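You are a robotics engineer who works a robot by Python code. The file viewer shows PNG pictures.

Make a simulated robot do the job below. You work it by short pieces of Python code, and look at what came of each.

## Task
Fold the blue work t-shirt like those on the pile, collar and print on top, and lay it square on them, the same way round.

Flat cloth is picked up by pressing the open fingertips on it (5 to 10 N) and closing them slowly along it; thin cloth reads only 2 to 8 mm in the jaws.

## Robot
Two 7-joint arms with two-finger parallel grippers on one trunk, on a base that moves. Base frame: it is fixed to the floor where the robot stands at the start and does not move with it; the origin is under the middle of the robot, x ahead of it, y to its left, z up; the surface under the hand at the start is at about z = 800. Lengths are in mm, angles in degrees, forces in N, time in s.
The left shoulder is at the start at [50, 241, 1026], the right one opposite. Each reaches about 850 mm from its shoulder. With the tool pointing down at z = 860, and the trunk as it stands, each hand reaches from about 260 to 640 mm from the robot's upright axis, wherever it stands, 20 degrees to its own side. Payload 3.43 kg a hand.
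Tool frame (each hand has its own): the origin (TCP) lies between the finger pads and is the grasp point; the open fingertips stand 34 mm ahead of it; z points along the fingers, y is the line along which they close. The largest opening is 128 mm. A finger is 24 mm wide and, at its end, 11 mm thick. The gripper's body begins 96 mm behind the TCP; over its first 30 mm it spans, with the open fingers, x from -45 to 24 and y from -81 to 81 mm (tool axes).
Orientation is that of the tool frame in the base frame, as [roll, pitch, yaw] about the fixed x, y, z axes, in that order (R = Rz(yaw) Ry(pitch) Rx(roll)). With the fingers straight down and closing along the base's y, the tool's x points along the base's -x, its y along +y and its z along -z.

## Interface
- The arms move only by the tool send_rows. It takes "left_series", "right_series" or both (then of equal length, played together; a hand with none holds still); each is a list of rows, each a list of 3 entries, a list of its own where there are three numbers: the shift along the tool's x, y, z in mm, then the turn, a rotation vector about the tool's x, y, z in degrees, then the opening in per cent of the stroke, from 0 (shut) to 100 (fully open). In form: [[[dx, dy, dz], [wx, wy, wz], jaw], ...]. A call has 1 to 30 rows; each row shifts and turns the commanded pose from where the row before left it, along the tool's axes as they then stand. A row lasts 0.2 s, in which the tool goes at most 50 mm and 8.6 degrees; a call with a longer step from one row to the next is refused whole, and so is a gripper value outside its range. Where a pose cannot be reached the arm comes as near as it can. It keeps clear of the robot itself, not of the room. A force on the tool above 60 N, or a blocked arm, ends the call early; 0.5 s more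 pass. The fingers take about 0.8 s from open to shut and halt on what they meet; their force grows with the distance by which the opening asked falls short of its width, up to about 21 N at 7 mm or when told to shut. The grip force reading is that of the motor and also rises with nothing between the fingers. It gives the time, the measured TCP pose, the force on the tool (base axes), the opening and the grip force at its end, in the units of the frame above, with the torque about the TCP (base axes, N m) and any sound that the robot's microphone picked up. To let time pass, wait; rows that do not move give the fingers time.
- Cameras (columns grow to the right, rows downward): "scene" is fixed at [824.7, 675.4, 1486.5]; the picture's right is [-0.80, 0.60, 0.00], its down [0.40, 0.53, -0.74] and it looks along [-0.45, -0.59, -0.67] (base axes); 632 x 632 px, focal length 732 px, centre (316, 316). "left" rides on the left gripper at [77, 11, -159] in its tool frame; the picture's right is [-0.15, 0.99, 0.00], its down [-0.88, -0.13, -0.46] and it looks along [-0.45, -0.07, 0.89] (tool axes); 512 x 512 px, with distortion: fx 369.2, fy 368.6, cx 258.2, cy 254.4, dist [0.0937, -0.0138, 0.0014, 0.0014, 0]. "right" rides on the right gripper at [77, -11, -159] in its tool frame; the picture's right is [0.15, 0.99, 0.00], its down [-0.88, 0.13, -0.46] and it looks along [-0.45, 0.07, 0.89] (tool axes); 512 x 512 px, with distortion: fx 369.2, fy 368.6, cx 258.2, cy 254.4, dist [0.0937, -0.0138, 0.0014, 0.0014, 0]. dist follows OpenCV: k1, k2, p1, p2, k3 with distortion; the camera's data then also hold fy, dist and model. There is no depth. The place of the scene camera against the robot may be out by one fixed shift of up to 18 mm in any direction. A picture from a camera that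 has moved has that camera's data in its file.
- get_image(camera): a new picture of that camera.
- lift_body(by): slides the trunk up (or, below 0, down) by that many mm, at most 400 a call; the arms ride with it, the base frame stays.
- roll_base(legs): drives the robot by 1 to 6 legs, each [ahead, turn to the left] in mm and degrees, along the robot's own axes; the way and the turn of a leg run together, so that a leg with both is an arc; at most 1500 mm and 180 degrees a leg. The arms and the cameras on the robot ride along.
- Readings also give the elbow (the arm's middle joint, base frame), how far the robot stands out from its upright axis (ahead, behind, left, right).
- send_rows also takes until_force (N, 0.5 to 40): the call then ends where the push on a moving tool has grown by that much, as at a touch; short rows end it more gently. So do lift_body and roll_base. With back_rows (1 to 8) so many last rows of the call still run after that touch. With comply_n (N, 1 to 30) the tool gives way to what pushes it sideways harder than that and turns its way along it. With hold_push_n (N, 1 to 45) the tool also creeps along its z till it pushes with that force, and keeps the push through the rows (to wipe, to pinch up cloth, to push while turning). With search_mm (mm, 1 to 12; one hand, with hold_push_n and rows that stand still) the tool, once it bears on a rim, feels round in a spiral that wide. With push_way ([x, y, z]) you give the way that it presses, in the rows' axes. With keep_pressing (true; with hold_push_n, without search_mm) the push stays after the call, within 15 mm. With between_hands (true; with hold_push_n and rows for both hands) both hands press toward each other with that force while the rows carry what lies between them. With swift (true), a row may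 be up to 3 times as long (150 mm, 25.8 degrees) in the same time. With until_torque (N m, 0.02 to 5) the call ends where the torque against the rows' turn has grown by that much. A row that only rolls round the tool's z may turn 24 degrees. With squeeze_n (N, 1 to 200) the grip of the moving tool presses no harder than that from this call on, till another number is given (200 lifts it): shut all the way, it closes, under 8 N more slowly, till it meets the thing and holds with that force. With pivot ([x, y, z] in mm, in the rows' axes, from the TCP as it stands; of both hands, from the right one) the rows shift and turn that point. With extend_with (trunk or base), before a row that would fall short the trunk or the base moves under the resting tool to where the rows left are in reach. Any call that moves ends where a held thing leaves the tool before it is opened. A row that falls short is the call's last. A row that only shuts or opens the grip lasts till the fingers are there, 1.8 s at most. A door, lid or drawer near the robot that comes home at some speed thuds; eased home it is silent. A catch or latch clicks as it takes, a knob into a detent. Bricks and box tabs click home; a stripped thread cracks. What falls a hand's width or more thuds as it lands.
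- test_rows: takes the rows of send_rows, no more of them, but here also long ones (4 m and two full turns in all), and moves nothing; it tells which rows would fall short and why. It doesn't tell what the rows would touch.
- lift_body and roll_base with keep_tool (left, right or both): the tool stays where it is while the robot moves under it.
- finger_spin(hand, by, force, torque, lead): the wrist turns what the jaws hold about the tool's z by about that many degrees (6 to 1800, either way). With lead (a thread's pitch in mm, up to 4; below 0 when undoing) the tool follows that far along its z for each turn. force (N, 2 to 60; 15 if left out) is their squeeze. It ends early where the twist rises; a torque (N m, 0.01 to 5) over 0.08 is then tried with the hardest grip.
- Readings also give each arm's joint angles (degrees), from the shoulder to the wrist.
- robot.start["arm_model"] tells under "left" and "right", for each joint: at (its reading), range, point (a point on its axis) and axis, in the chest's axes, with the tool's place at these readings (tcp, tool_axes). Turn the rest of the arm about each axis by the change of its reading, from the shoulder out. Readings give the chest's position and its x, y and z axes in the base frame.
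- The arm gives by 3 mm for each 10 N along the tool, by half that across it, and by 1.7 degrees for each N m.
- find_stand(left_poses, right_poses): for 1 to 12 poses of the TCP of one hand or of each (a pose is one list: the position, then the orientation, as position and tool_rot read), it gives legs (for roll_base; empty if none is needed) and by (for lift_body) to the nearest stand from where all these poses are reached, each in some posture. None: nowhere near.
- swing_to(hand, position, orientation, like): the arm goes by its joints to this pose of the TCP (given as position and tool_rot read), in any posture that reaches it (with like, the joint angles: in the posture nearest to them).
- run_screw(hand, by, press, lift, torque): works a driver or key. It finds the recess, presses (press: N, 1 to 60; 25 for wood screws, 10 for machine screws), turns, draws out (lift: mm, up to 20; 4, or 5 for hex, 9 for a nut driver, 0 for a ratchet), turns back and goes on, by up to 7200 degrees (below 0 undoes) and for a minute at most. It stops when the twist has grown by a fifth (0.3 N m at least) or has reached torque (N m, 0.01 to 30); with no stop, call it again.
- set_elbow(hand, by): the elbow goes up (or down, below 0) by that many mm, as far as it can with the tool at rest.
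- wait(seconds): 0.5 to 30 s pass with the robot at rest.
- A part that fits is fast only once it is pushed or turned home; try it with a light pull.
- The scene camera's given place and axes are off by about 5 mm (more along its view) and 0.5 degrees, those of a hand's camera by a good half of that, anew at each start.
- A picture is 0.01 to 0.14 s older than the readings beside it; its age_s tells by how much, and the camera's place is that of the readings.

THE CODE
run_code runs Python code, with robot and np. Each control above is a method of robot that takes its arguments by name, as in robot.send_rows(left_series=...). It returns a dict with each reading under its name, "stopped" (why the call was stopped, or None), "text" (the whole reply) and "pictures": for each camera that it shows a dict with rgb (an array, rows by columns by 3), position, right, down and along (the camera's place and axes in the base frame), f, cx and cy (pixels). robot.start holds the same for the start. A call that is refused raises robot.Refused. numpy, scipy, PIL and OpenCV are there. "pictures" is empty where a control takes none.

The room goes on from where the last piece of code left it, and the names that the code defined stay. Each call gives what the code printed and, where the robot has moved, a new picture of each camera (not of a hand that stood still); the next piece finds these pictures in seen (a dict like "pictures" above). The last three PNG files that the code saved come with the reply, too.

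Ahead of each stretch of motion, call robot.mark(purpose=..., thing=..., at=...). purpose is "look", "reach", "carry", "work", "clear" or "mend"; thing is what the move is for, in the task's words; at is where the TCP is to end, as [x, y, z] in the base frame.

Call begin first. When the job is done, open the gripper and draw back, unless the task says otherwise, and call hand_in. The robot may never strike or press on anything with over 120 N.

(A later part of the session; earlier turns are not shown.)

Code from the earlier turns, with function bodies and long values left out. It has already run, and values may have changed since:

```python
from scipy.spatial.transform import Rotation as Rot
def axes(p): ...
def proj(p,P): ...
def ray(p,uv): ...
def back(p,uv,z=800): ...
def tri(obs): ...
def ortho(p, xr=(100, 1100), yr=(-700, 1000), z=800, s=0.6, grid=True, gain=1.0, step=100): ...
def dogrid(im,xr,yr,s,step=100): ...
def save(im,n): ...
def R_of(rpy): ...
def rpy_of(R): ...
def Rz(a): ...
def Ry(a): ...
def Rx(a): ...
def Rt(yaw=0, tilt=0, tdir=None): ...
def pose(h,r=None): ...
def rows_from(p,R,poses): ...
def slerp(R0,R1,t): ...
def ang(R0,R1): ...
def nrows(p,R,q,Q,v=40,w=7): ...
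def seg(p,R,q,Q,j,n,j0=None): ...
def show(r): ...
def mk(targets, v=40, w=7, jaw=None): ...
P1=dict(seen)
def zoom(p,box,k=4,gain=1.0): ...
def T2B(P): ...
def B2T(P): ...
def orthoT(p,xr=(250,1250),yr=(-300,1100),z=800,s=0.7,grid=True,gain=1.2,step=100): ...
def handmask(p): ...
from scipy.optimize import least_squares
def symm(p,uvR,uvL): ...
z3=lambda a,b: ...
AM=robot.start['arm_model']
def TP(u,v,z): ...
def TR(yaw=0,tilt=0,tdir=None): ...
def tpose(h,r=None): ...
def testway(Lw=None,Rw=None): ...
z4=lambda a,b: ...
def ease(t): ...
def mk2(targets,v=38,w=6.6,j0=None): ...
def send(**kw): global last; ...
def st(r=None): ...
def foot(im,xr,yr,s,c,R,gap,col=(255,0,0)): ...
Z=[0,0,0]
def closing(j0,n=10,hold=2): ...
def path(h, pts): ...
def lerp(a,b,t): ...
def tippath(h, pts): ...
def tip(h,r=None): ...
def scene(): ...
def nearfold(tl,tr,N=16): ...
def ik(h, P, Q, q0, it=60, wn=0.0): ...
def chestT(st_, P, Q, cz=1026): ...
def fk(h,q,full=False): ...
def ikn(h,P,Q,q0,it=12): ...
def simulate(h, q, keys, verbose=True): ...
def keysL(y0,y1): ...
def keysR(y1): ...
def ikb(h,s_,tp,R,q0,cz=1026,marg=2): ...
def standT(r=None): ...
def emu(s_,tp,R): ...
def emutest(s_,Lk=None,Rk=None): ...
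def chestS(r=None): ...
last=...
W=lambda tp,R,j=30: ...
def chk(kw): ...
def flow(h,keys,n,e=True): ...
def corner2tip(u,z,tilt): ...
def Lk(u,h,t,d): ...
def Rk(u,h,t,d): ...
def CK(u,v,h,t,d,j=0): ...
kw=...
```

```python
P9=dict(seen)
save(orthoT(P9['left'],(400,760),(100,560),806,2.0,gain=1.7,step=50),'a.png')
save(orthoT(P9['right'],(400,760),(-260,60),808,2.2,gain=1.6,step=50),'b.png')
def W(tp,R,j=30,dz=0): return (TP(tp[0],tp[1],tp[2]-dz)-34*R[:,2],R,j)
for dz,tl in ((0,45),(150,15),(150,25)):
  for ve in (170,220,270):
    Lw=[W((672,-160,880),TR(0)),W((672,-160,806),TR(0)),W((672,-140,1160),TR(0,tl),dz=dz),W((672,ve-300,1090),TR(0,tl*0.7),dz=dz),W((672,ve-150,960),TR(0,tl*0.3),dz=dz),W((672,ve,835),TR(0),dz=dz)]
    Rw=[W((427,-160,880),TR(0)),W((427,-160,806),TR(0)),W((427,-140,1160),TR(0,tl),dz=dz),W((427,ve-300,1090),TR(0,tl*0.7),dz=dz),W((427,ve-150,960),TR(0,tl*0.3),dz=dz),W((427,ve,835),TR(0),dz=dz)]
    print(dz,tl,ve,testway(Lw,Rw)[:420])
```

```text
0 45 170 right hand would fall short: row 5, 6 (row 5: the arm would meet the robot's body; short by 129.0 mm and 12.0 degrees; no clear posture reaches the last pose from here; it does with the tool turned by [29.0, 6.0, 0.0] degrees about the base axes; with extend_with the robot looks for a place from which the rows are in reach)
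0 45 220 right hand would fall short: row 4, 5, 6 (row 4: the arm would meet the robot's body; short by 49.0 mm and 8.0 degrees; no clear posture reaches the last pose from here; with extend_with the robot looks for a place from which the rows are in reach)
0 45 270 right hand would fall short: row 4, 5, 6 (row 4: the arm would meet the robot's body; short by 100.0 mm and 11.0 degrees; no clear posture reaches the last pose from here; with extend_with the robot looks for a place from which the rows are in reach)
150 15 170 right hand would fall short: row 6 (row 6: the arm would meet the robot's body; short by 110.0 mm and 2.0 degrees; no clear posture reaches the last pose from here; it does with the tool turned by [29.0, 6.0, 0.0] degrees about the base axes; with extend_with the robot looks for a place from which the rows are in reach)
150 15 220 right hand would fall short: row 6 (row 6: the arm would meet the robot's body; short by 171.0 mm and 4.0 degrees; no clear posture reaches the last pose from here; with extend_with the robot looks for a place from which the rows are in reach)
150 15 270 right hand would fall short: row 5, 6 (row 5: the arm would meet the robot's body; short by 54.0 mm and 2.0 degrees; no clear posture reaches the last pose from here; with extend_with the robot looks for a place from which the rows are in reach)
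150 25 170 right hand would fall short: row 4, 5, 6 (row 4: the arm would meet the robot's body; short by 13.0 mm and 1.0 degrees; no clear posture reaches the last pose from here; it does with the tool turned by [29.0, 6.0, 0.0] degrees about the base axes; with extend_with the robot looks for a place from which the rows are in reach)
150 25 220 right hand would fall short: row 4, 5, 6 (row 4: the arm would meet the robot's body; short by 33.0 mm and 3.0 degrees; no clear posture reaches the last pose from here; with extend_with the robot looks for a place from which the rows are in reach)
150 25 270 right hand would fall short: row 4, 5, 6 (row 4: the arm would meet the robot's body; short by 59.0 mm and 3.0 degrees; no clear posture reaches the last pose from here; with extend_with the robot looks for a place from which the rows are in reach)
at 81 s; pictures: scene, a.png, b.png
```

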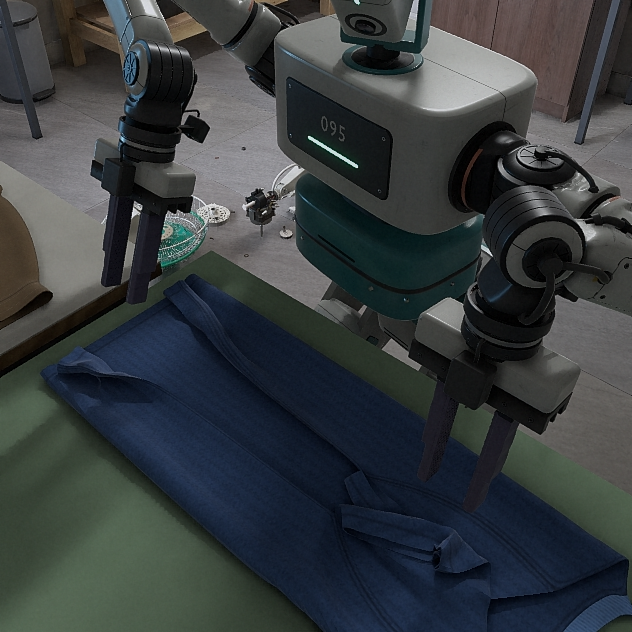

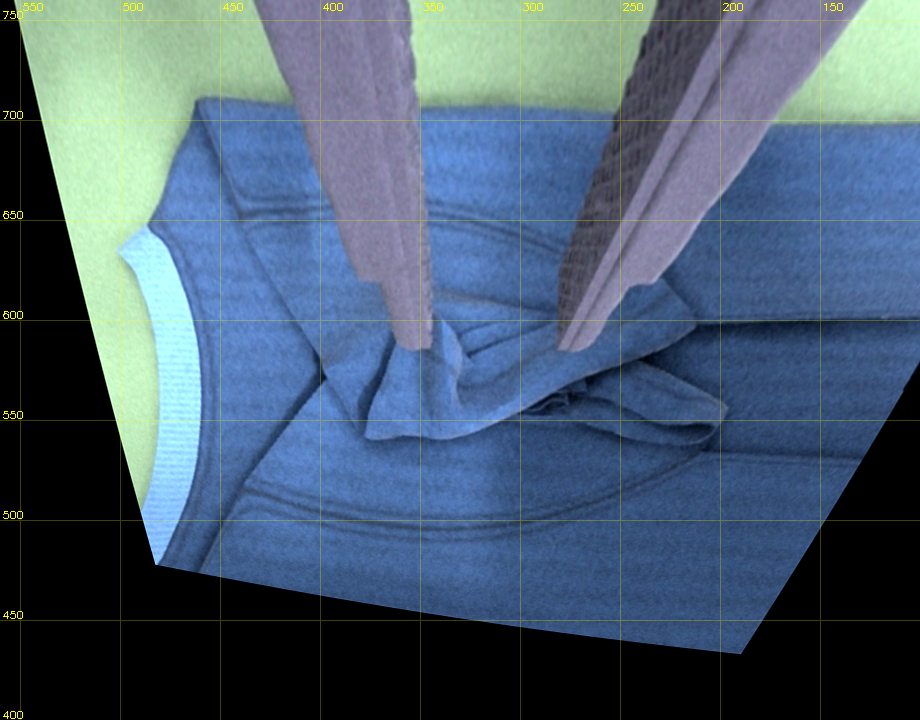

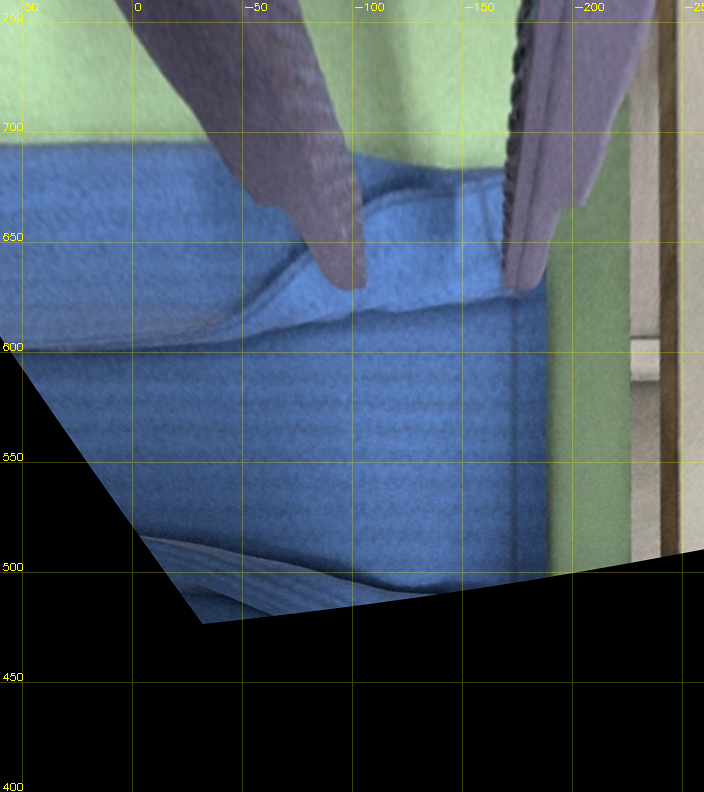

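```python
import re
def short(tx):
    return ' | '.join(re.findall(r'(left hand|right hand) would fall short: (row [\d, ]+)\(row \d+: ([^;]*);[^;]*',tx).__repr__().split('\n')) if not tx.startswith('every') else 'OK'
for dz in (0,150):
 for yr_ in (0,-180):
  for ve,tv in ((120,0),(150,15),(170,25),(200,30),(230,35)):
    tl=40 if dz==0 else 15
    pre=[W((560,-150,900),TR(yr_/2))]
    Rw=pre+[W((430,-160,880),TR(yr_)),W((430,-160,806),TR(yr_)),W((430,-170,1170),TR(yr_,tl*0.6,0),dz=dz),W((430,ve-300,1090),TR(yr_,tl*0.3,0),dz=dz),W((430,ve-150,960),TR(yr_,tv*0.4,90),dz=dz),W((430,ve,835),TR(yr_,tv,90),dz=dz)]
    Lw=[W((640,150,900),TR(0)),W((672,-160,880),TR(0)),W((672,-160,806),TR(0)),W((672,-170,1170),TR(0,tl),dz=dz),W((672,ve-300,1090),TR(0,tl*0.7),dz=dz),W((672,ve-150,960),TR(0,tl*0.3),dz=dz),W((672,ve,835),TR(0),dz=dz)]
    print(dz,yr_,ve,tv,short(testway(Lw,Rw)))
```

```text
0 0 120 0 [('right hand', 'row 7 ', "the arm would meet the robot's body")]
0 0 150 15 OK
0 0 170 25 OK
0 0 200 30 [('right hand', 'row 6 ', "the arm would meet the robot's body")]
0 0 230 35 [('right hand', 'row 6, 7 ', "the arm would meet the robot's body")]
0 -180 120 0 [('right hand', 'row 7 ', "the arm would meet the robot's body")]
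0 -180 150 15 OK
0 -180 170 25 OK
0 -180 200 30 OK
0 -180 230 35 OK
150 0 120 0 [('right hand', 'row 7 ', "the arm would meet the robot's body")]
150 0 150 15 OK
150 0 170 25 OK
150 0 200 30 OK
150 0 230 35 OK
150 -180 120 0 [('right hand', 'row 7 ', "the arm would meet the robot's body")]
150 -180 150 15 OK
150 -180 170 25 OK
150 -180 200 30 OK
150 -180 230 35 OK
at 81 s; pictures: scene
```

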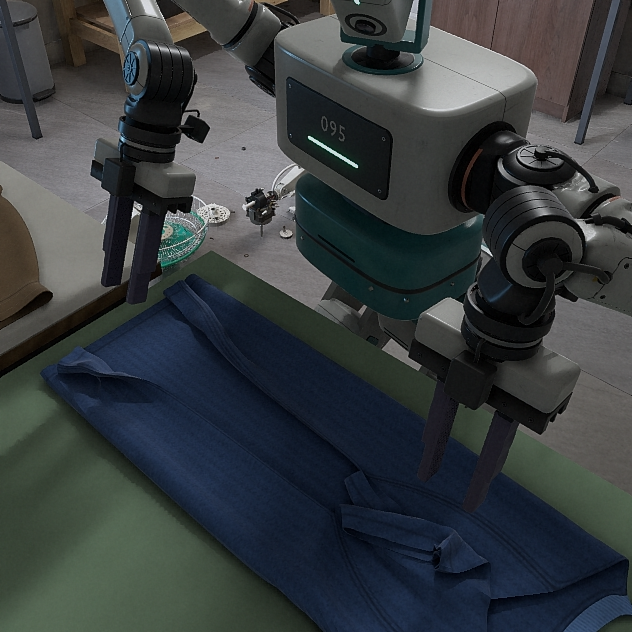

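```python
def ikq3(h,s_,tp,R,q0,q3,cz=1026,marg=2):
    P,Q=chestT(s_,np.asarray(tp,float)-34*R[:,2],R,cz)
    lo,hi=np.array(AM[h]['range']).T; lo=lo+marg; hi=hi-marg
    def f(q):
        p,r=fk(h,q); return np.r_[P-p,200*Rot.from_matrix(Q@r.T).as_rotvec(),0.02*(q[2]-q3),0.001*(q-q0)]
    r=least_squares(f,np.clip(q0,lo+.1,hi-.1),bounds=(lo,hi),max_nfev=80)
    el=Rz(s_[2])@fk(h,r.x,True)[2][3]+[s_[0],s_[1],cz]
    return r.x,np.linalg.norm(r.fun[:6]),el
for S2,cz in (((140,490,10),1176),((140,490,10),1076)):
  print(S2,cz)
  lay=[(985,1180,88),(900,1100,72),(800,1000,55),(700,910,42),(640,855,35)]
  for q3 in (-70,-110,-140):
    q=np.array([100,20,q3,40,80,-30,100.])
    for u,z,t in lay:
        q,e,el=ikq3('left',S2,(u,866,z),Rt(90,t,0),q,q3,cz); print('  L',q3,u,round(e),q.round(0).astype(int).tolist(),el.round(0).astype(int).tolist())
  for y,q0 in ((-90,[108,7,-110,45,-125,28,-16]),(90,[108,7,-110,45,-60,28,-160]),(90,[108,7,-110,45,-150,28,160])):
    q=np.array(q0,float)
    for (u,z,t),td in zip(lay,(22,20,15,10,5)):
        q,e,el=ikq3('right',S2,(u,622,z),Rt(y+td,t,td),q,-115,cz); print('  R',y,u,round(e),q.round(0).astype(int).tolist(),el.round(0).astype(int).tolist())
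```

```text
(140, 490, 10) 1176
  L -70 985 0 [84, 23, -70, 43, 35, -13, 128] [418, 888, 1153]
  L -70 900 0 [79, 39, -70, 74, 40, -35, 129] [361, 958, 1135]
  L -70 800 0 [73, 50, -70, 92, 48, -50, 129] [310, 995, 1121]
  L -70 700 0 [65, 60, -70, 106, 51, -58, 132] [260, 1018, 1108]
  L -70 640 0 [58, 64, -70, 112, 51, -59, 133] [231, 1025, 1100]
  L -110 985 0 [93, 24, -95, 43, 15, -9, 170] [416, 892, 1190]
  L -110 900 0 [103, 39, -110, 74, 39, -23, 159] [360, 958, 1224]
  L -110 800 0 [102, 50, -110, 92, 53, -36, 146] [314, 996, 1211]
  L -110 700 0 [96, 60, -110, 106, 55, -44, 144] [273, 1020, 1188]
  L -110 640 0 [91, 64, -110, 112, 54, -47, 144] [251, 1029, 1171]
  L -140 985 0 [93, 24, -95, 43, 15, -9, 170] [416, 892, 1190]
  L -140 900 0 [108, 37, -120, 74, 35, -20, 170] [362, 950, 1247]
  L -140 800 0 [121, 41, -140, 92, 50, -23, 168] [327, 965, 1286]
  L -140 700 0 [118, 51, -140, 106, 55, -32, 159] [294, 997, 1260]
  L -140 640 0 [114, 56, -140, 112, 53, -36, 157] [277, 1012, 1236]
  R -90 985 4 [113, -4, -145, 51, -162, 26, 43] [511, 344, 1282]
  R -90 900 0 [108, 10, -117, 75, -147, 45, 6] [529, 275, 1263]
  R -90 800 0 [107, 8, -115, 88, -132, 60, 6] [530, 287, 1256]
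  R -90 700 0 [102, 3, -115, 94, -124, 69, 14] [532, 316, 1232]
  R -90 640 0 [97, -1, -115, 95, -121, 74, 22] [530, 340, 1204]
  R 90 985 4 [113, -4, -145, 51, -162, 26, -137] [511, 344, 1282]
  R 90 900 0 [111, 9, -121, 75, -146, 43, -170] [525, 281, 1276]
  R 90 800 0 [111, 6, -121, 88, -129, 56, -170] [522, 299, 1279]
  R 90 700 0 [102, 3, -115, 94, -124, 69, -166] [532, 316, 1233]
  R 90 640 0 [97, -1, -115, 95, -121, 74, -158] [530, 340, 1204]
  R 90 985 13 [95, 7, -95, 50, -162, 30, 170] [539, 295, 1203]
  R 90 900 0 [95, 14, -96, 75, -154, 52, 170] [541, 258, 1200]
  R 90 800 0 [88, 13, -91, 88, -146, 73, 170] [542, 268, 1166]
  R 90 700 0 [70, 7, -80, 94, -151, 92, 170] [523, 292, 1075]
  R 90 640 0 [56, 2, -74, 95, -159, 102, 170] [487, 315, 1008]
(140, 490, 10) 1076
  L -70 985 0 [95, 19, -70, 35, 60, -19, 104] [425, 871, 1110]
  L -70 900 0 [91, 37, -70, 70, 53, -43, 120] [372, 951, 1086]
  L -70 800 0 [86, 50, -70, 91, 59, -59, 124] [321, 994, 1068]
  L -70 700 0 [79, 60, -70, 107, 63, -68, 128] [269, 1021, 1051]
  L -70 640 0 [73, 66, -70, 115, 64, -69, 130] [237, 1032, 1041]
  L -110 985 0 [107, 19, -110, 35, 80, -8, 121] [416, 869, 1156]
  L -110 900 0 [113, 37, -110, 70, 65, -27, 137] [354, 948, 1171]
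  L -110 800 0 [114, 50, -110, 91, 70, -43, 134] [305, 991, 1157]
  L -110 700 0 [111, 60, -110, 107, 71, -53, 135] [262, 1020, 1131]
  L -110 640 0 [107, 66, -110, 115, 70, -57, 136] [237, 1032, 1111]
  L -140 985 0 [114, 15, -136, 35, 132, 0, 93] [415, 852, 1183]
  L -140 900 0 [127, 29, -140, 70, 71, -13, 154] [350, 912, 1233]
  L -140 800 0 [133, 40, -140, 91, 80, -26, 142] [302, 956, 1231]
  L -140 700 0 [133, 51, -140, 107, 78, -38, 141] [264, 994, 1204]
  L -140 640 0 [130, 58, -140, 115, 74, -43, 142] [244, 1014, 1178]
  R -90 985 0 [112, 3, -115, 46, -145, 25, -3] [519, 312, 1182]
  R -90 900 0 [118, 10, -115, 71, -129, 43, -8] [509, 275, 1214]
  R -90 800 0 [120, 8, -115, 86, -116, 58, -3] [503, 284, 1224]
  R -90 700 0 [119, 3, -115, 95, -107, 66, 9] [503, 311, 1218]
  R -90 640 0 [116, -2, -115, 98, -103, 70, 18] [504, 337, 1203]
  R 90 985 0 [117, 0, -130, 46, -142, 22, -170] [507, 325, 1204]
  R 90 900 0 [132, -1, -142, 71, -119, 28, -170] [464, 323, 1272]
  R 90 800 3 [141, -9, -145, 87, -96, 32, -170] [423, 357, 1300]
  R 90 700 0 [123, 1, -120, 95, -103, 62, -170] [490, 319, 1237]
  R 90 640 0 [116, -2, -115, 98, -103, 70, -162] [504, 337, 1203]
  R 90 985 0 [108, 5, -106, 46, -148, 27, 170] [525, 307, 1167]
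  R 90 900 0 [116, 11, -111, 71, -131, 45, 170] [514, 271, 1204]
  R 90 800 0 [108, 11, -100, 86, -126, 69, 170] [527, 270, 1170]
  R 90 700 0 [85, 7, -78, 95, -137, 97, 170] [539, 296, 1051]
  R 90 640 0 [68, 0, -69, 98, -148, 111, 170] [514, 330, 966]
at 81 s; pictures: none, as the robot has not moved
```

```python
for S2,cz in (((140,470,10),1200),((140,470,10),1100),((140,470,10),1026)):
  print(S2,cz)
  lay=[(985,1180,88),(900,1100,75),(800,1000,62),(700,910,50),(640,855,45)]
  for q3 in (-40,-15):
    q=np.array([80,20,q3,40,20,-30,100.])
    for u,z,t in lay:
        q,e,el=ikq3('left',S2,(u,846,z),Rt(90,t,0),q,q3,cz); print('  L',q3,u,round(e),q.round(0).astype(int).tolist(),el.round(0).astype(int).tolist())
  q=np.array([108,7,-110,45,-125,28,-16.])
  for (u,z,t),td in zip(lay,(15,12,8,4,0)):
        q,e,el=ikq3('right',S2,(u,642,z),Rt(-90+td,t,td),q,-115,cz); print('  R',u,round(e),q.round(0).astype(int).tolist(),el.round(0).astype(int).tolist())
print('wall', B2T(back(P1['left'],[[293,305],[511,163],[420,222]],800)).round(0).tolist())
```

```text
(140, 470, 10) 1200
  L -40 985 0 [73, 17, -40, 43, 37, -17, 97] [421, 843, 1127]
  L -40 900 0 [59, 31, -40, 75, 30, -39, 113] [360, 904, 1074]
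  L -40 800 0 [46, 43, -40, 95, 32, -51, 120] [290, 947, 1048]
  L -40 700 0 [34, 54, -40, 109, 35, -56, 125] [224, 975, 1046]
  L -40 640 0 [24, 59, -40, 115, 33, -54, 130] [183, 986, 1051]
  L -15 985 0 [69, 9, -15, 43, 35, -23, 75] [429, 809, 1106]
  L -15 900 0 [51, 17, -15, 75, 25, -47, 91] [374, 842, 1028]
  L -15 800 0 [35, 26, -15, 95, 27, -61, 99] [300, 875, 981]
  L -15 700 0 [20, 35, -15, 109, 30, -67, 105] [223, 906, 966]
  L -15 640 0 [9, 41, -15, 115, 30, -65, 109] [169, 924, 970]
  R 985 0 [98, -9, -118, 35, -162, 35, 14] [517, 358, 1231]
  R 900 0 [101, -2, -115, 63, -151, 55, 10] [526, 323, 1250]
  R 800 0 [98, -4, -115, 77, -142, 70, 15] [526, 332, 1237]
  R 700 0 [93, -8, -115, 84, -135, 78, 23] [520, 355, 1208]
  R 640 0 [86, -12, -115, 84, -134, 84, 29] [510, 375, 1170]
(140, 470, 10) 1100
  L -40 985 0 [84, 15, -40, 38, 43, -25, 92] [433, 837, 1086]
  L -40 900 0 [71, 30, -40, 73, 37, -49, 109] [382, 905, 1025]
  L -40 800 0 [59, 44, -40, 97, 41, -62, 118] [315, 955, 993]
  L -40 700 0 [48, 56, -40, 113, 46, -67, 125] [246, 989, 989]
  L -40 640 0 [38, 65, -40, 122, 46, -64, 130] [199, 1004, 996]
  L -15 985 0 [81, 8, -15, 38, 32, -30, 78] [443, 807, 1068]
  L -15 900 0 [63, 16, -15, 73, 26, -57, 92] [404, 845, 982]
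  L -15 800 0 [48, 26, -15, 97, 30, -74, 100] [341, 885, 926]
  L -15 700 0 [34, 38, -15, 113, 37, -82, 108] [266, 927, 904]
  L -15 640 0 [22, 48, -15, 122, 40, -78, 115] [204, 955, 909]
  R 985 0 [106, -11, -115, 29, -143, 32, -5] [505, 367, 1174]
  R 900 0 [113, -3, -115, 62, -136, 53, 1] [509, 323, 1211]
  R 800 0 [113, -3, -115, 79, -127, 67, 10] [507, 327, 1215]
  R 700 0 [112, -8, -115, 88, -118, 75, 21] [502, 352, 1204]
  R 640 0 [107, -13, -115, 90, -115, 80, 30] [499, 377, 1180]
(140, 470, 10) 1026
  L -40 985 0 [97, 10, -40, 24, 53, -27, 82] [439, 812, 1077]
  L -40 900 0 [81, 28, -40, 68, 41, -54, 106] [399, 897, 997]
  L -40 800 0 [69, 42, -40, 94, 46, -69, 116] [337, 952, 957]
  L -40 700 0 [59, 56, -40, 112, 54, -76, 123] [269, 990, 945]
  L -40 640 0 [51, 66, -40, 122, 56, -73, 128] [216, 1009, 949]
  L -15 985 0 [94, 6, -15, 24, 35, -31, 74] [445, 796, 1068]
  L -15 900 0 [74, 15, -15, 68, 27, -63, 91] [424, 842, 960]
  L -15 800 0 [59, 25, -15, 94, 32, -82, 100] [373, 885, 895]
  L -15 700 0 [46, 37, -15, 112, 42, -92, 109] [305, 930, 865]
  L -15 640 0 [35, 48, -15, 122, 48, -89, 116] [241, 964, 864]
  R 985 4 [108, -19, -114, 8, -115, 26, -35] [480, 408, 1108]
  R 900 0 [120, -4, -115, 55, -123, 51, -9] [491, 330, 1172]
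  R 800 0 [123, -4, -115, 76, -115, 65, 3] [483, 326, 1187]
  R 700 0 [124, -8, -115, 87, -105, 72, 15] [473, 347, 1189]
  R 640 0 [122, -13, -115, 91, -101, 75, 26] [468, 373, 1178]
wall [[1125.0, 989.0, 800.0], [507.0, 998.0, 800.0], [697.0, 997.0, 800.0]]
at 81 s; pictures: none, as the robot has not moved
```

```python
dz=170
Lw=[W((640,150,900),TR(0)),W((668,-156,880),TR(0)),W((668,-156,806),TR(0)),W((668,-170,1180),TR(0,15),dz=dz),W((668,-130,1090),TR(0,10),dz=dz),W((668,170,835),TR(0),dz=dz),W((660,-95,860),TR(0),dz=dz),W((660,-95,810),TR(0),dz=dz)]
Rw=[W((500,-150,900),TR(-90)),W((428,-156,880),TR(-180)),W((428,-156,806),TR(-180)),W((428,-170,1180),TR(-180,10,0),dz=dz),W((428,-130,1090),TR(-180,5,0),dz=dz),W((428,170,835),TR(-180,20,90),dz=dz),W((450,-95,860),TR(-180),dz=dz),W((450,-95,810),TR(-180),dz=dz)]
print(testway(Lw,Rw))
kw=dict(left_series=flow('left',[((630,100,900),TR(0,4),33,9),((668,-140,870),TR(0),36,10),((668,-156,845),TR(0),36,3)],24,e=False),
        right_series=flow('right',[((490,-152,885),TR(-85,8,0),33,11),((432,-156,858),TR(-168),36,10.6),((428,-156,845),TR(-180),36,2)],24,e=False))
if chk(kw):
    robot.mark(purpose="reach",thing="the blue work t-shirt (hem corners)",at=TP(668,-156,842).tolist())
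    send(**kw)
    Pn={c:robot.get_image(camera=c)['pictures'][c] for c in ('left','right')}
    for h,xr,n in (('left',(560,760),'a.png'),('right',(340,540),'b.png')):
        yr=(-260,-20); p,R=tpose(h)
        save(foot(orthoT(Pn[h],xr,yr,806,3,gain=1.6,step=50),xr,yr,3,p,R,46),n)
```

```text
every row is in reach
left_series 24 max step 27.4 0.6
right_series 24 max step 7.5 7.7
every row is in reach
t 85.8 stopped None base [139.8, 4.2, 1.4] chest z 1026.5
  left [ 667.6 -155.8  879.4] z [ 0.   -0.01 -1.  ] y [-0.    1.   -0.01] F [-0.5  0.6  0.4] gap 45.3 gf 0.1 q [98.5, -5.9, -86.2, 47.7, 94.5, -97.5, 63.9] elb [ 518.  102. 1073.]
  right [ 428.  -155.6  879.2] z [-0.01  0.   -1.  ] y [-0. -1. -0.] F [0.3 0.  0.7] gap 45.1 gf 0.1 q [147.1, 18.1, -127.5, 125.1, -45.1, 56.1, 64.2] elb [ 305. -380. 1272.]
at 86 s; pictures: scene, right, left, a.png, b.png
```

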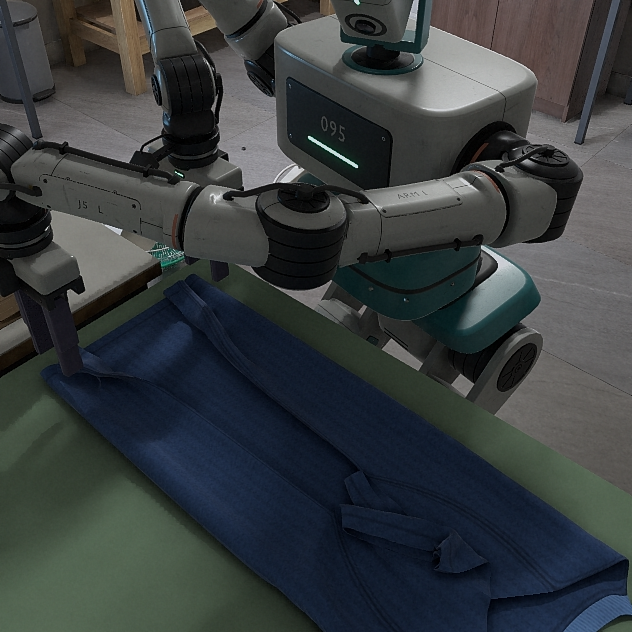

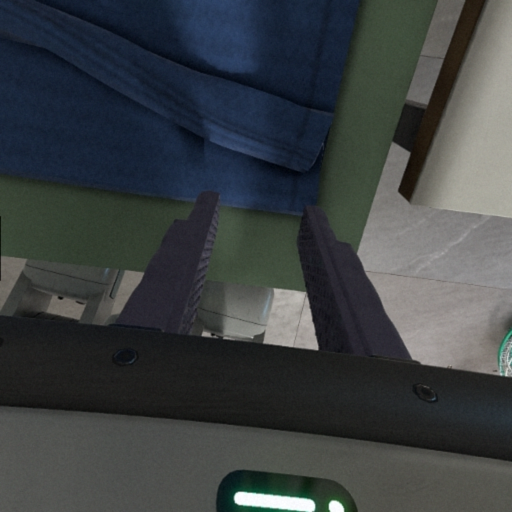

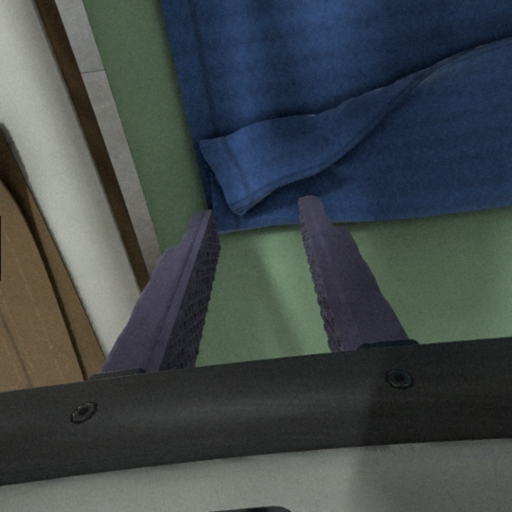

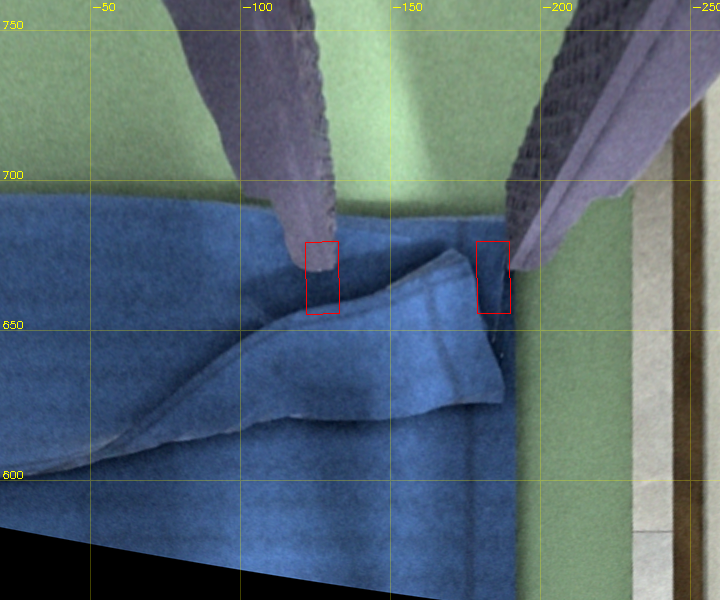

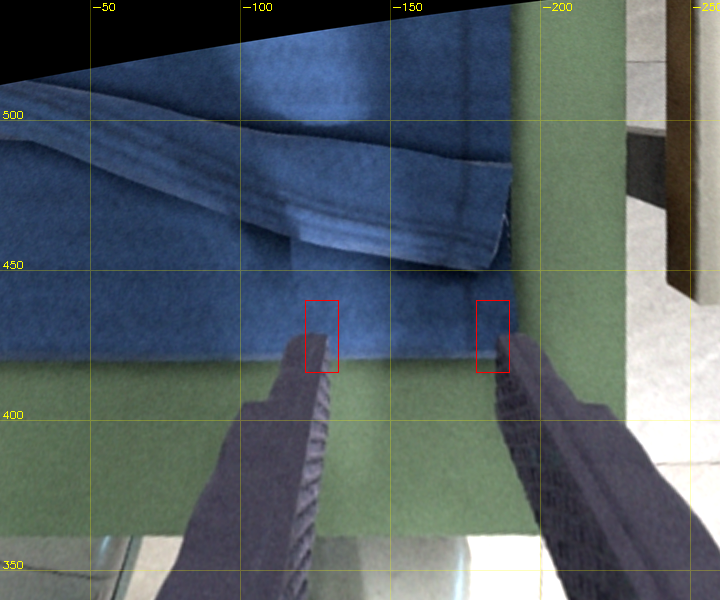

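```python
send(left_series=flow('left',[((670,-158,814),TR(0),36)],3),right_series=flow('right',[((434,-158,814),TR(-180),36)],3))
send(left_series=[[Z,Z,36]]*8,right_series=[[Z,Z,36]]*8,hold_push_n=7.5)
print(tip('left'),tip('right'))
ok=all(last[h+'_ft_force'][2]>4.5 for h in ('left','right'))
if ok:
    robot.mark(purpose="work",thing="the blue work t-shirt (pinch the hem)",at=pose('left')[0].tolist())
    cl=[[Z,Z,j] for j in (30,24,18,12,0,0)]
    send(left_series=cl,right_series=cl,hold_push_n=7.5)
    print(tip('left'),tip('right'))
    save(orthoT(scene(),(300,900),(-300,560),806,1.2,gain=1.9,step=50),'a.png')
```

```text
t 86.8 stopped None base [139.8, 4.2, 1.4] chest z 1026.6
  left [ 670.6 -158.3  848.3] z [ 0.    0.01 -1.  ] y [0.   1.   0.01] F [-1.   1.  -0.3] gap 45.3 gf 0.0 q [95.5, -6.7, -87.4, 46.9, 92.5, -95.4, 63.1] elb [ 518.   98. 1057.]
  right [ 434.  -158.4  848.6] z [ 0. -0. -1.] y [-0. -1.  0.] F [ 0.8 -0.1 -0.3] gap 45.1 gf 0.0 q [144.1, 15.9, -130.7, 126.0, -49.6, 50.9, 66.1] elb [ 321. -372. 1264.]
t 88.5 stopped None base [139.8, 4.2, 1.4] chest z 1026.7
  left [ 670.2 -158.5  839.7] z [ 0.  0. -1.] y [0. 1. 0.] F [-0.9  1.8  7.1] gap 45.3 gf 0.1 q [94.5, -6.4, -87.5, 47.5, 91.8, -94.5, 63.4] elb [ 520.  100. 1051.]
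  right [ 433.5 -157.9  839.4] z [ 0. -0. -1.] y [-0. -1.  0.] F [ 1.5 -1.8  7.3] gap 45.1 gf 0.1 q [143.3, 14.9, -131.5, 126.4, -50.9, 49.2, 67.1] elb [ 327. -368. 1262.]
[ 670.35365579 -158.44361783  805.70025892] [ 433.58233024 -158.01508856  805.40041428]
t 95.9 stopped None base [139.8, 4.2, 1.4] chest z 1026.6
  left [ 670.4 -157.9  839.6] z [ 0. -0. -1.] y [ 0.  1. -0.] F [-0.   0.8  7.6] gap 6.8 gf 4.3 q [94.3, -6.3, -87.1, 47.7, 91.5, -94.7, 63.5] elb [ 520.  100. 1050.]
  right [ 433.7 -157.8  838.7] z [ 0.01  0.   -1.  ] y [-0.01 -1.   -0.  ] F [0.4 0.2 7.5] gap 4.1 gf 20.9 q [143.2, 15.2, -131.7, 126.6, -51.1, 48.7, 67.3] elb [ 327. -369. 1261.]
[ 670.41167616 -157.91427913  805.60005178] [ 433.85800702 -157.71978576  804.7006732 ]
at 96 s; pictures: scene, right, left, a.png
```

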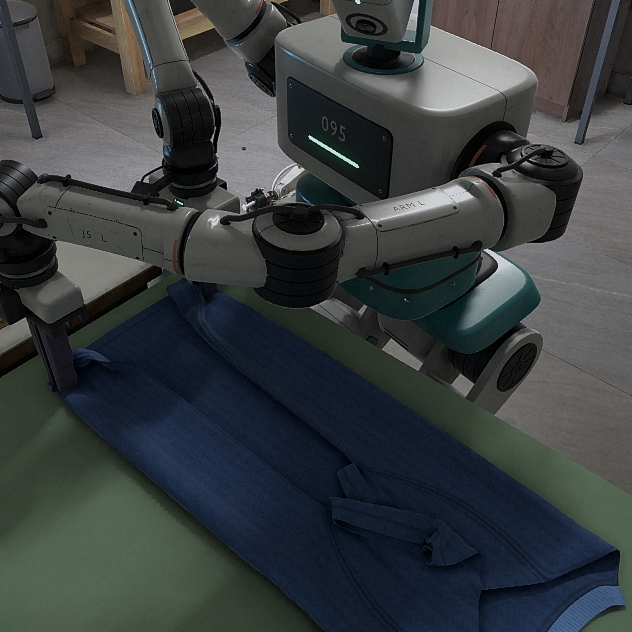

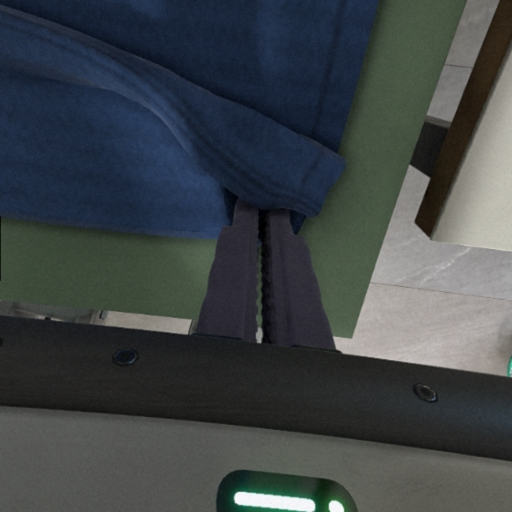

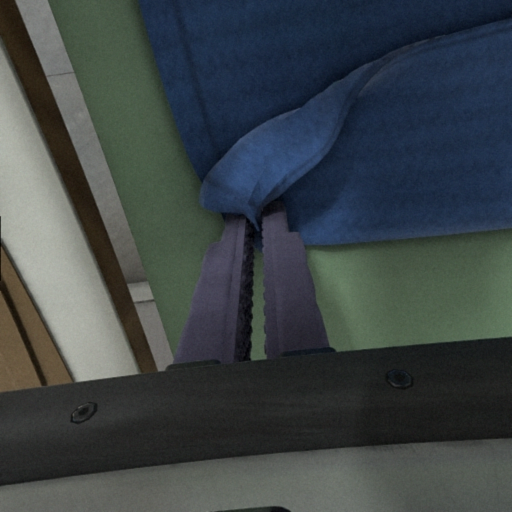

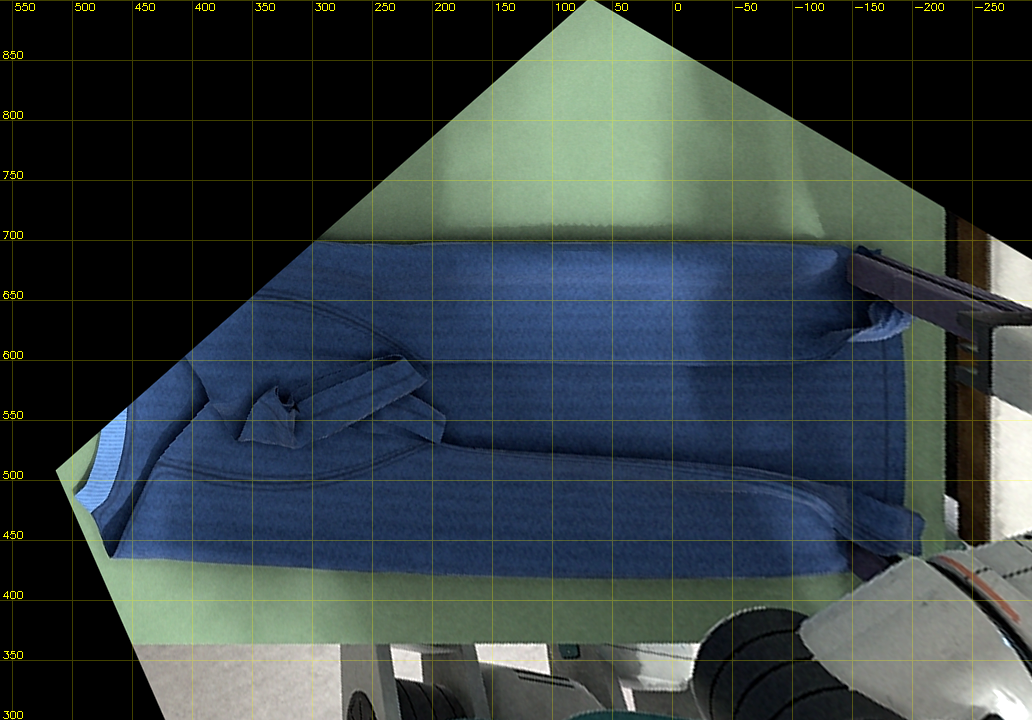

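```python
robot.mark(purpose="work",thing="the blue work t-shirt (lift the hem to fold it in half)",at=TP(670,-158,1010).tolist())
last=robot.lift_body(by=170); st(); print(tip('left'),tip('right'))
save(orthoT(scene(),(300,900),(-300,560),806,1.2,gain=1.9,step=50),'a.png')
```

```text
t 98.5 stopped None base [139.8, 4.2, 1.4] chest z 1196.0
  left [ 670.1 -158.  1005. ] z [-0.  0. -1.] y [0. 1. 0.] F [-0.7  1.2 -0.1] gap 3.4 gf 20.9 q [94.0, -6.3, -87.3, 47.7, 91.5, -94.5, 63.6] elb [ 520.  100. 1218.]
  right [ 433.7 -158.2 1005.6] z [ 0.  0. -1.] y [-0. -1. -0.] F [ 1.   0.1 -0.4] gap 3.7 gf 21.2 q [142.9, 14.8, -131.8, 126.6, -51.4, 48.6, 67.6] elb [ 328. -367. 1430.]
[ 670.07748397 -157.85426226  971.00025892] [ 433.77819184 -158.09217952  971.60010357]
at 99 s; pictures: scene, right, left, a.png
```

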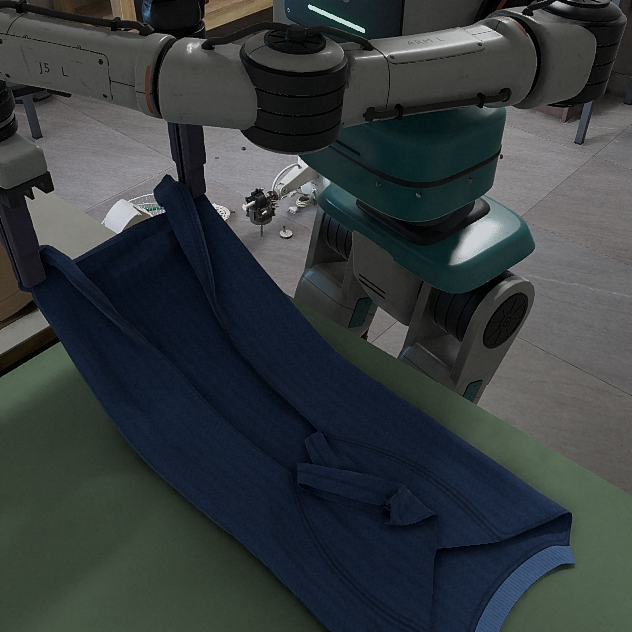

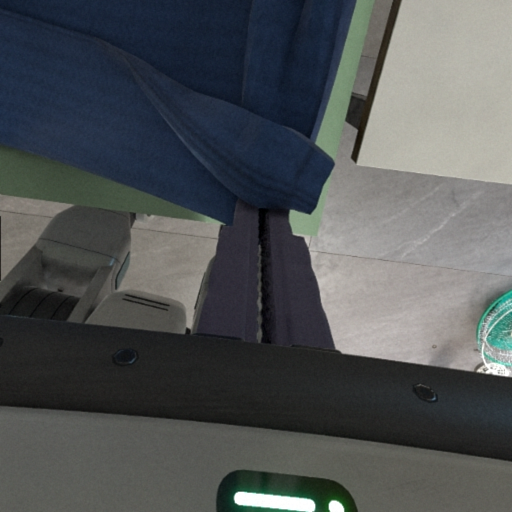

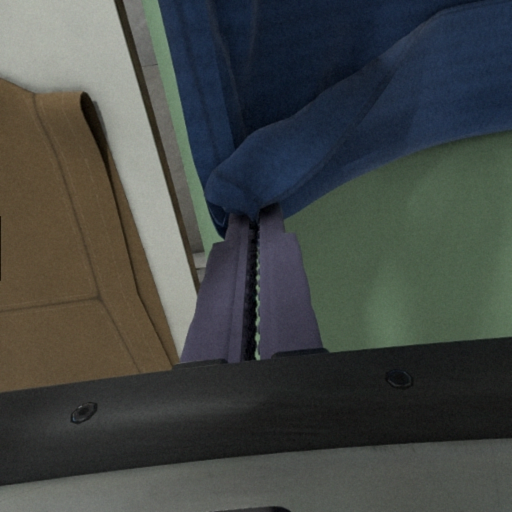

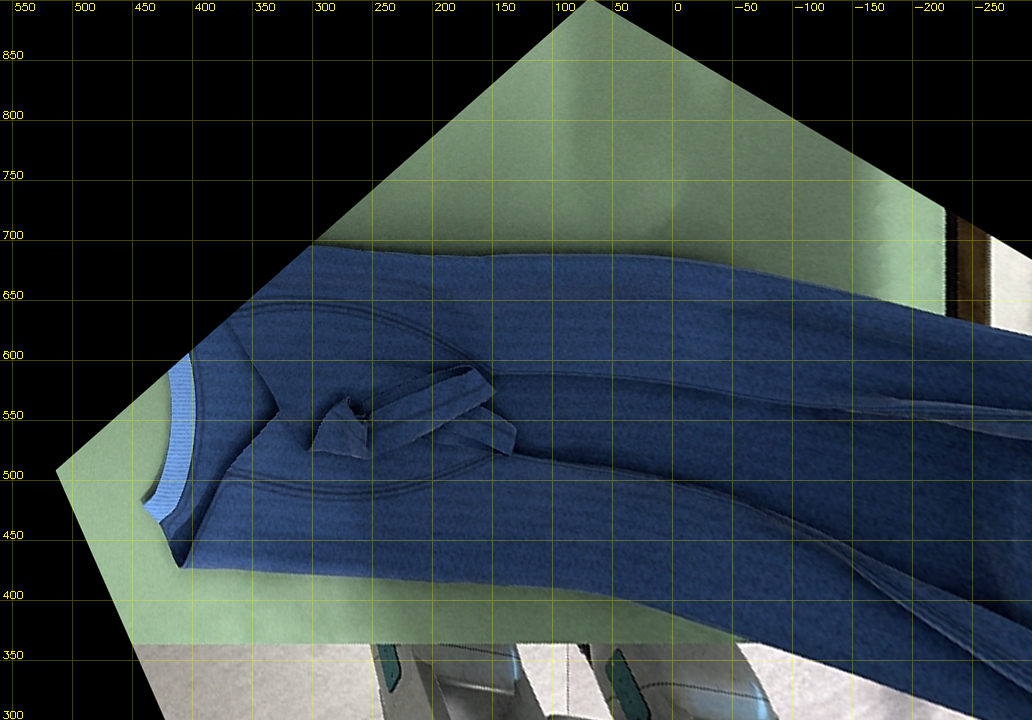

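```python
kw=dict(left_series=flow('left',[((671,-170,1180),TR(0,15),0)],12),right_series=flow('right',[((435,-170,1180),TR(-180,8,0),0)],12))
if chk(kw):
    send(**kw); print(tip('left'),tip('right'))
    Sx=scene(); save(orthoT(Sx,(300,900),(-300,560),803,1.2,gain=1.9,step=50),'a.png')
```

```text
left_series 12 max step 21.6 1.6
right_series 12 max step 21.6 0.8
every row is in reach
t 101.6 stopped None base [139.8, 4.2, 1.4] chest z 1196.0
  left [ 662.9 -170.3 1213.2] z [ 0.26 -0.   -0.97] y [ 0.  1. -0.] F [-1.4  1.  -0.1] gap 3.4 gf 21.1 q [115.5, -11.3, -80.0, 42.4, 90.1, -105.0, 63.5] elb [ 480.   80. 1328.]
  right [ 430.3 -169.7 1213.6] z [ 0.14  0.   -0.99] y [ 0. -1. -0.] F [ 0.8 -0.6 -0.2] gap 3.7 gf 20.9 q [152.9, 30.7, -107.2, 113.3, -41.8, 85.0, 63.8] elb [ 254. -433. 1439.]
[ 671.56755856 -170.32071566 1180.32800479] [ 434.90293656 -169.69509481 1179.91457342]
at 102 s; pictures: scene, right, left, a.png
```

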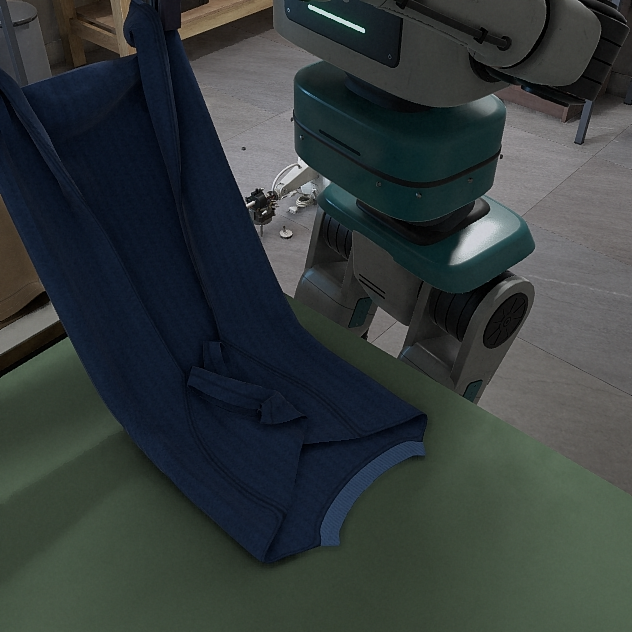

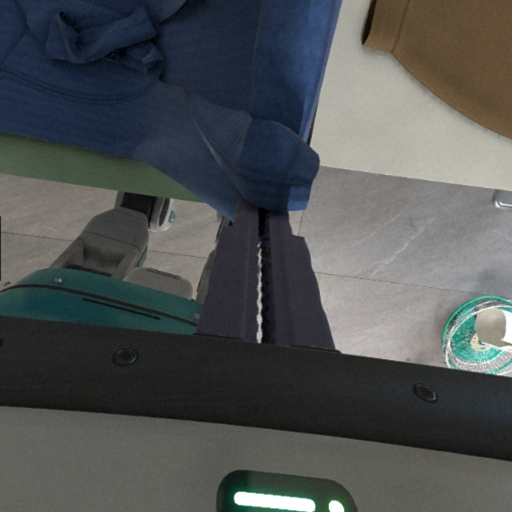

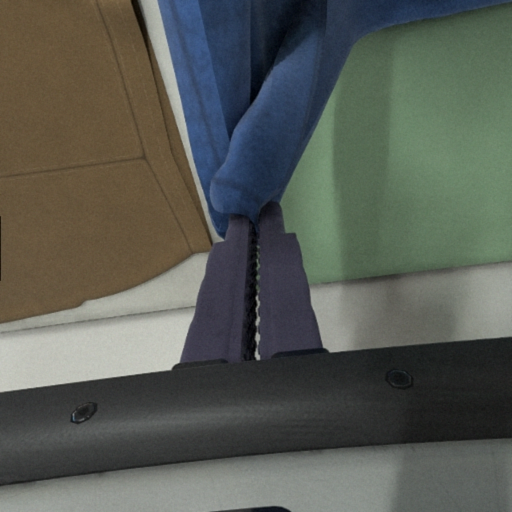

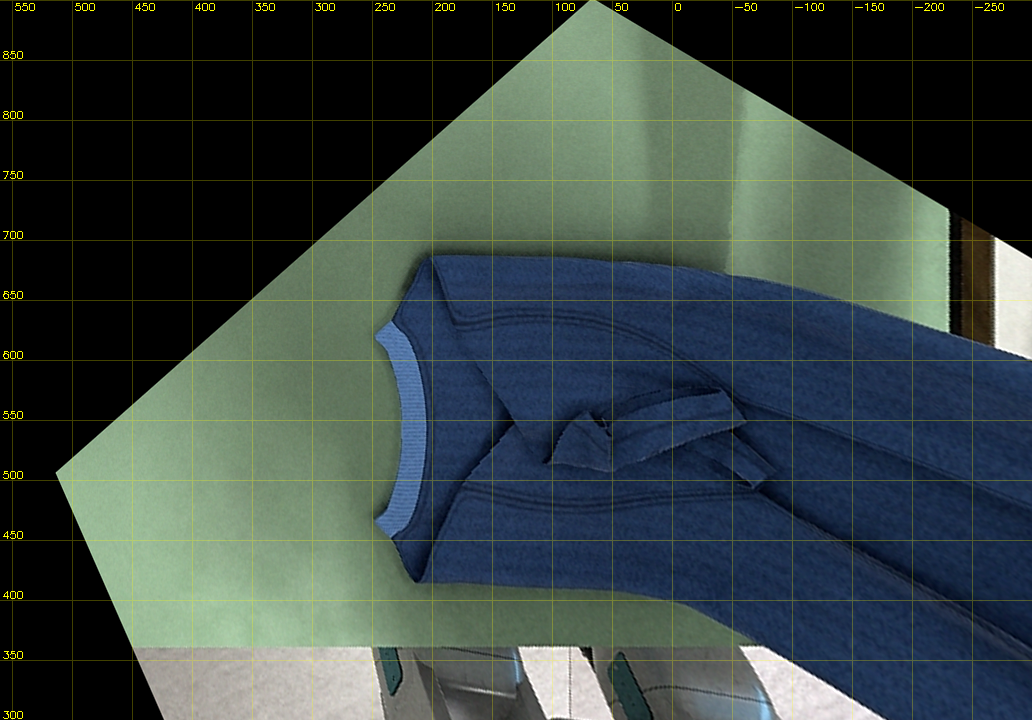

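```python
kw=dict(left_series=flow('left',[((668,-122,1098),TR(0,10),0,3),((666,-35,1015),TR(0,5),0,3.2),((665,75,915),TR(0,8,-90),0,3.8),((665,140,858),TR(0,14,-90),0,2.4),((665,172,832),TR(0,18,-90),0,1.6)],26),
        right_series=flow('right',[((432,-122,1098),TR(-180,5,0),0,3),((430,-35,1015),TR(-180,4,60),0,3.2),((429,75,915),TR(-180,13,90),0,3.8),((429,140,858),TR(-180,20,90),0,2.4),((429,172,832),TR(-180,24,90),0,1.6)],26))
if chk(kw):
    robot.mark(purpose="work",thing="the blue work t-shirt (fold it in half)",at=TP(665,182,864).tolist())
    send(**kw); print(tip('left'),tip('right'))
    Sx=scene(); save(orthoT(Sx,(300,900),(-300,560),808,1.2,gain=1.9,step=50),'a.png')
```

```text
left_series 26 max step 27.3 1.7
right_series 26 max step 26.0 1.8
every row is in reach
t 109.3 stopped None base [139.8, 4.2, 1.4] chest z 1195.9
  left [665.2 183.  865.4] z [ 0.   -0.31 -0.95] y [-0.    0.95 -0.31] F [ 0.4 -0.3  0.1] gap 3.4 gf 21.1 q [71.7, 60.8, -84.3, 92.2, 94.8, -68.7, 37.4] elb [ 429.  434. 1145.]
  right [430.1 157.  862.6] z [ 0.    0.4  -0.92] y [ 0.01 -0.92 -0.4 ] F [ 1.3 -2.2  0.2] gap 3.9 gf 21.4 q [84.0, -14.4, -106.9, 92.1, -101.2, 51.7, 100.6] elb [ 453. -226. 1159.]
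[665.22963171 172.61969198 833.02764995] [430.21063523 170.52542489 831.42038488]
at 110 s; pictures: scene, right, left, a.png
```

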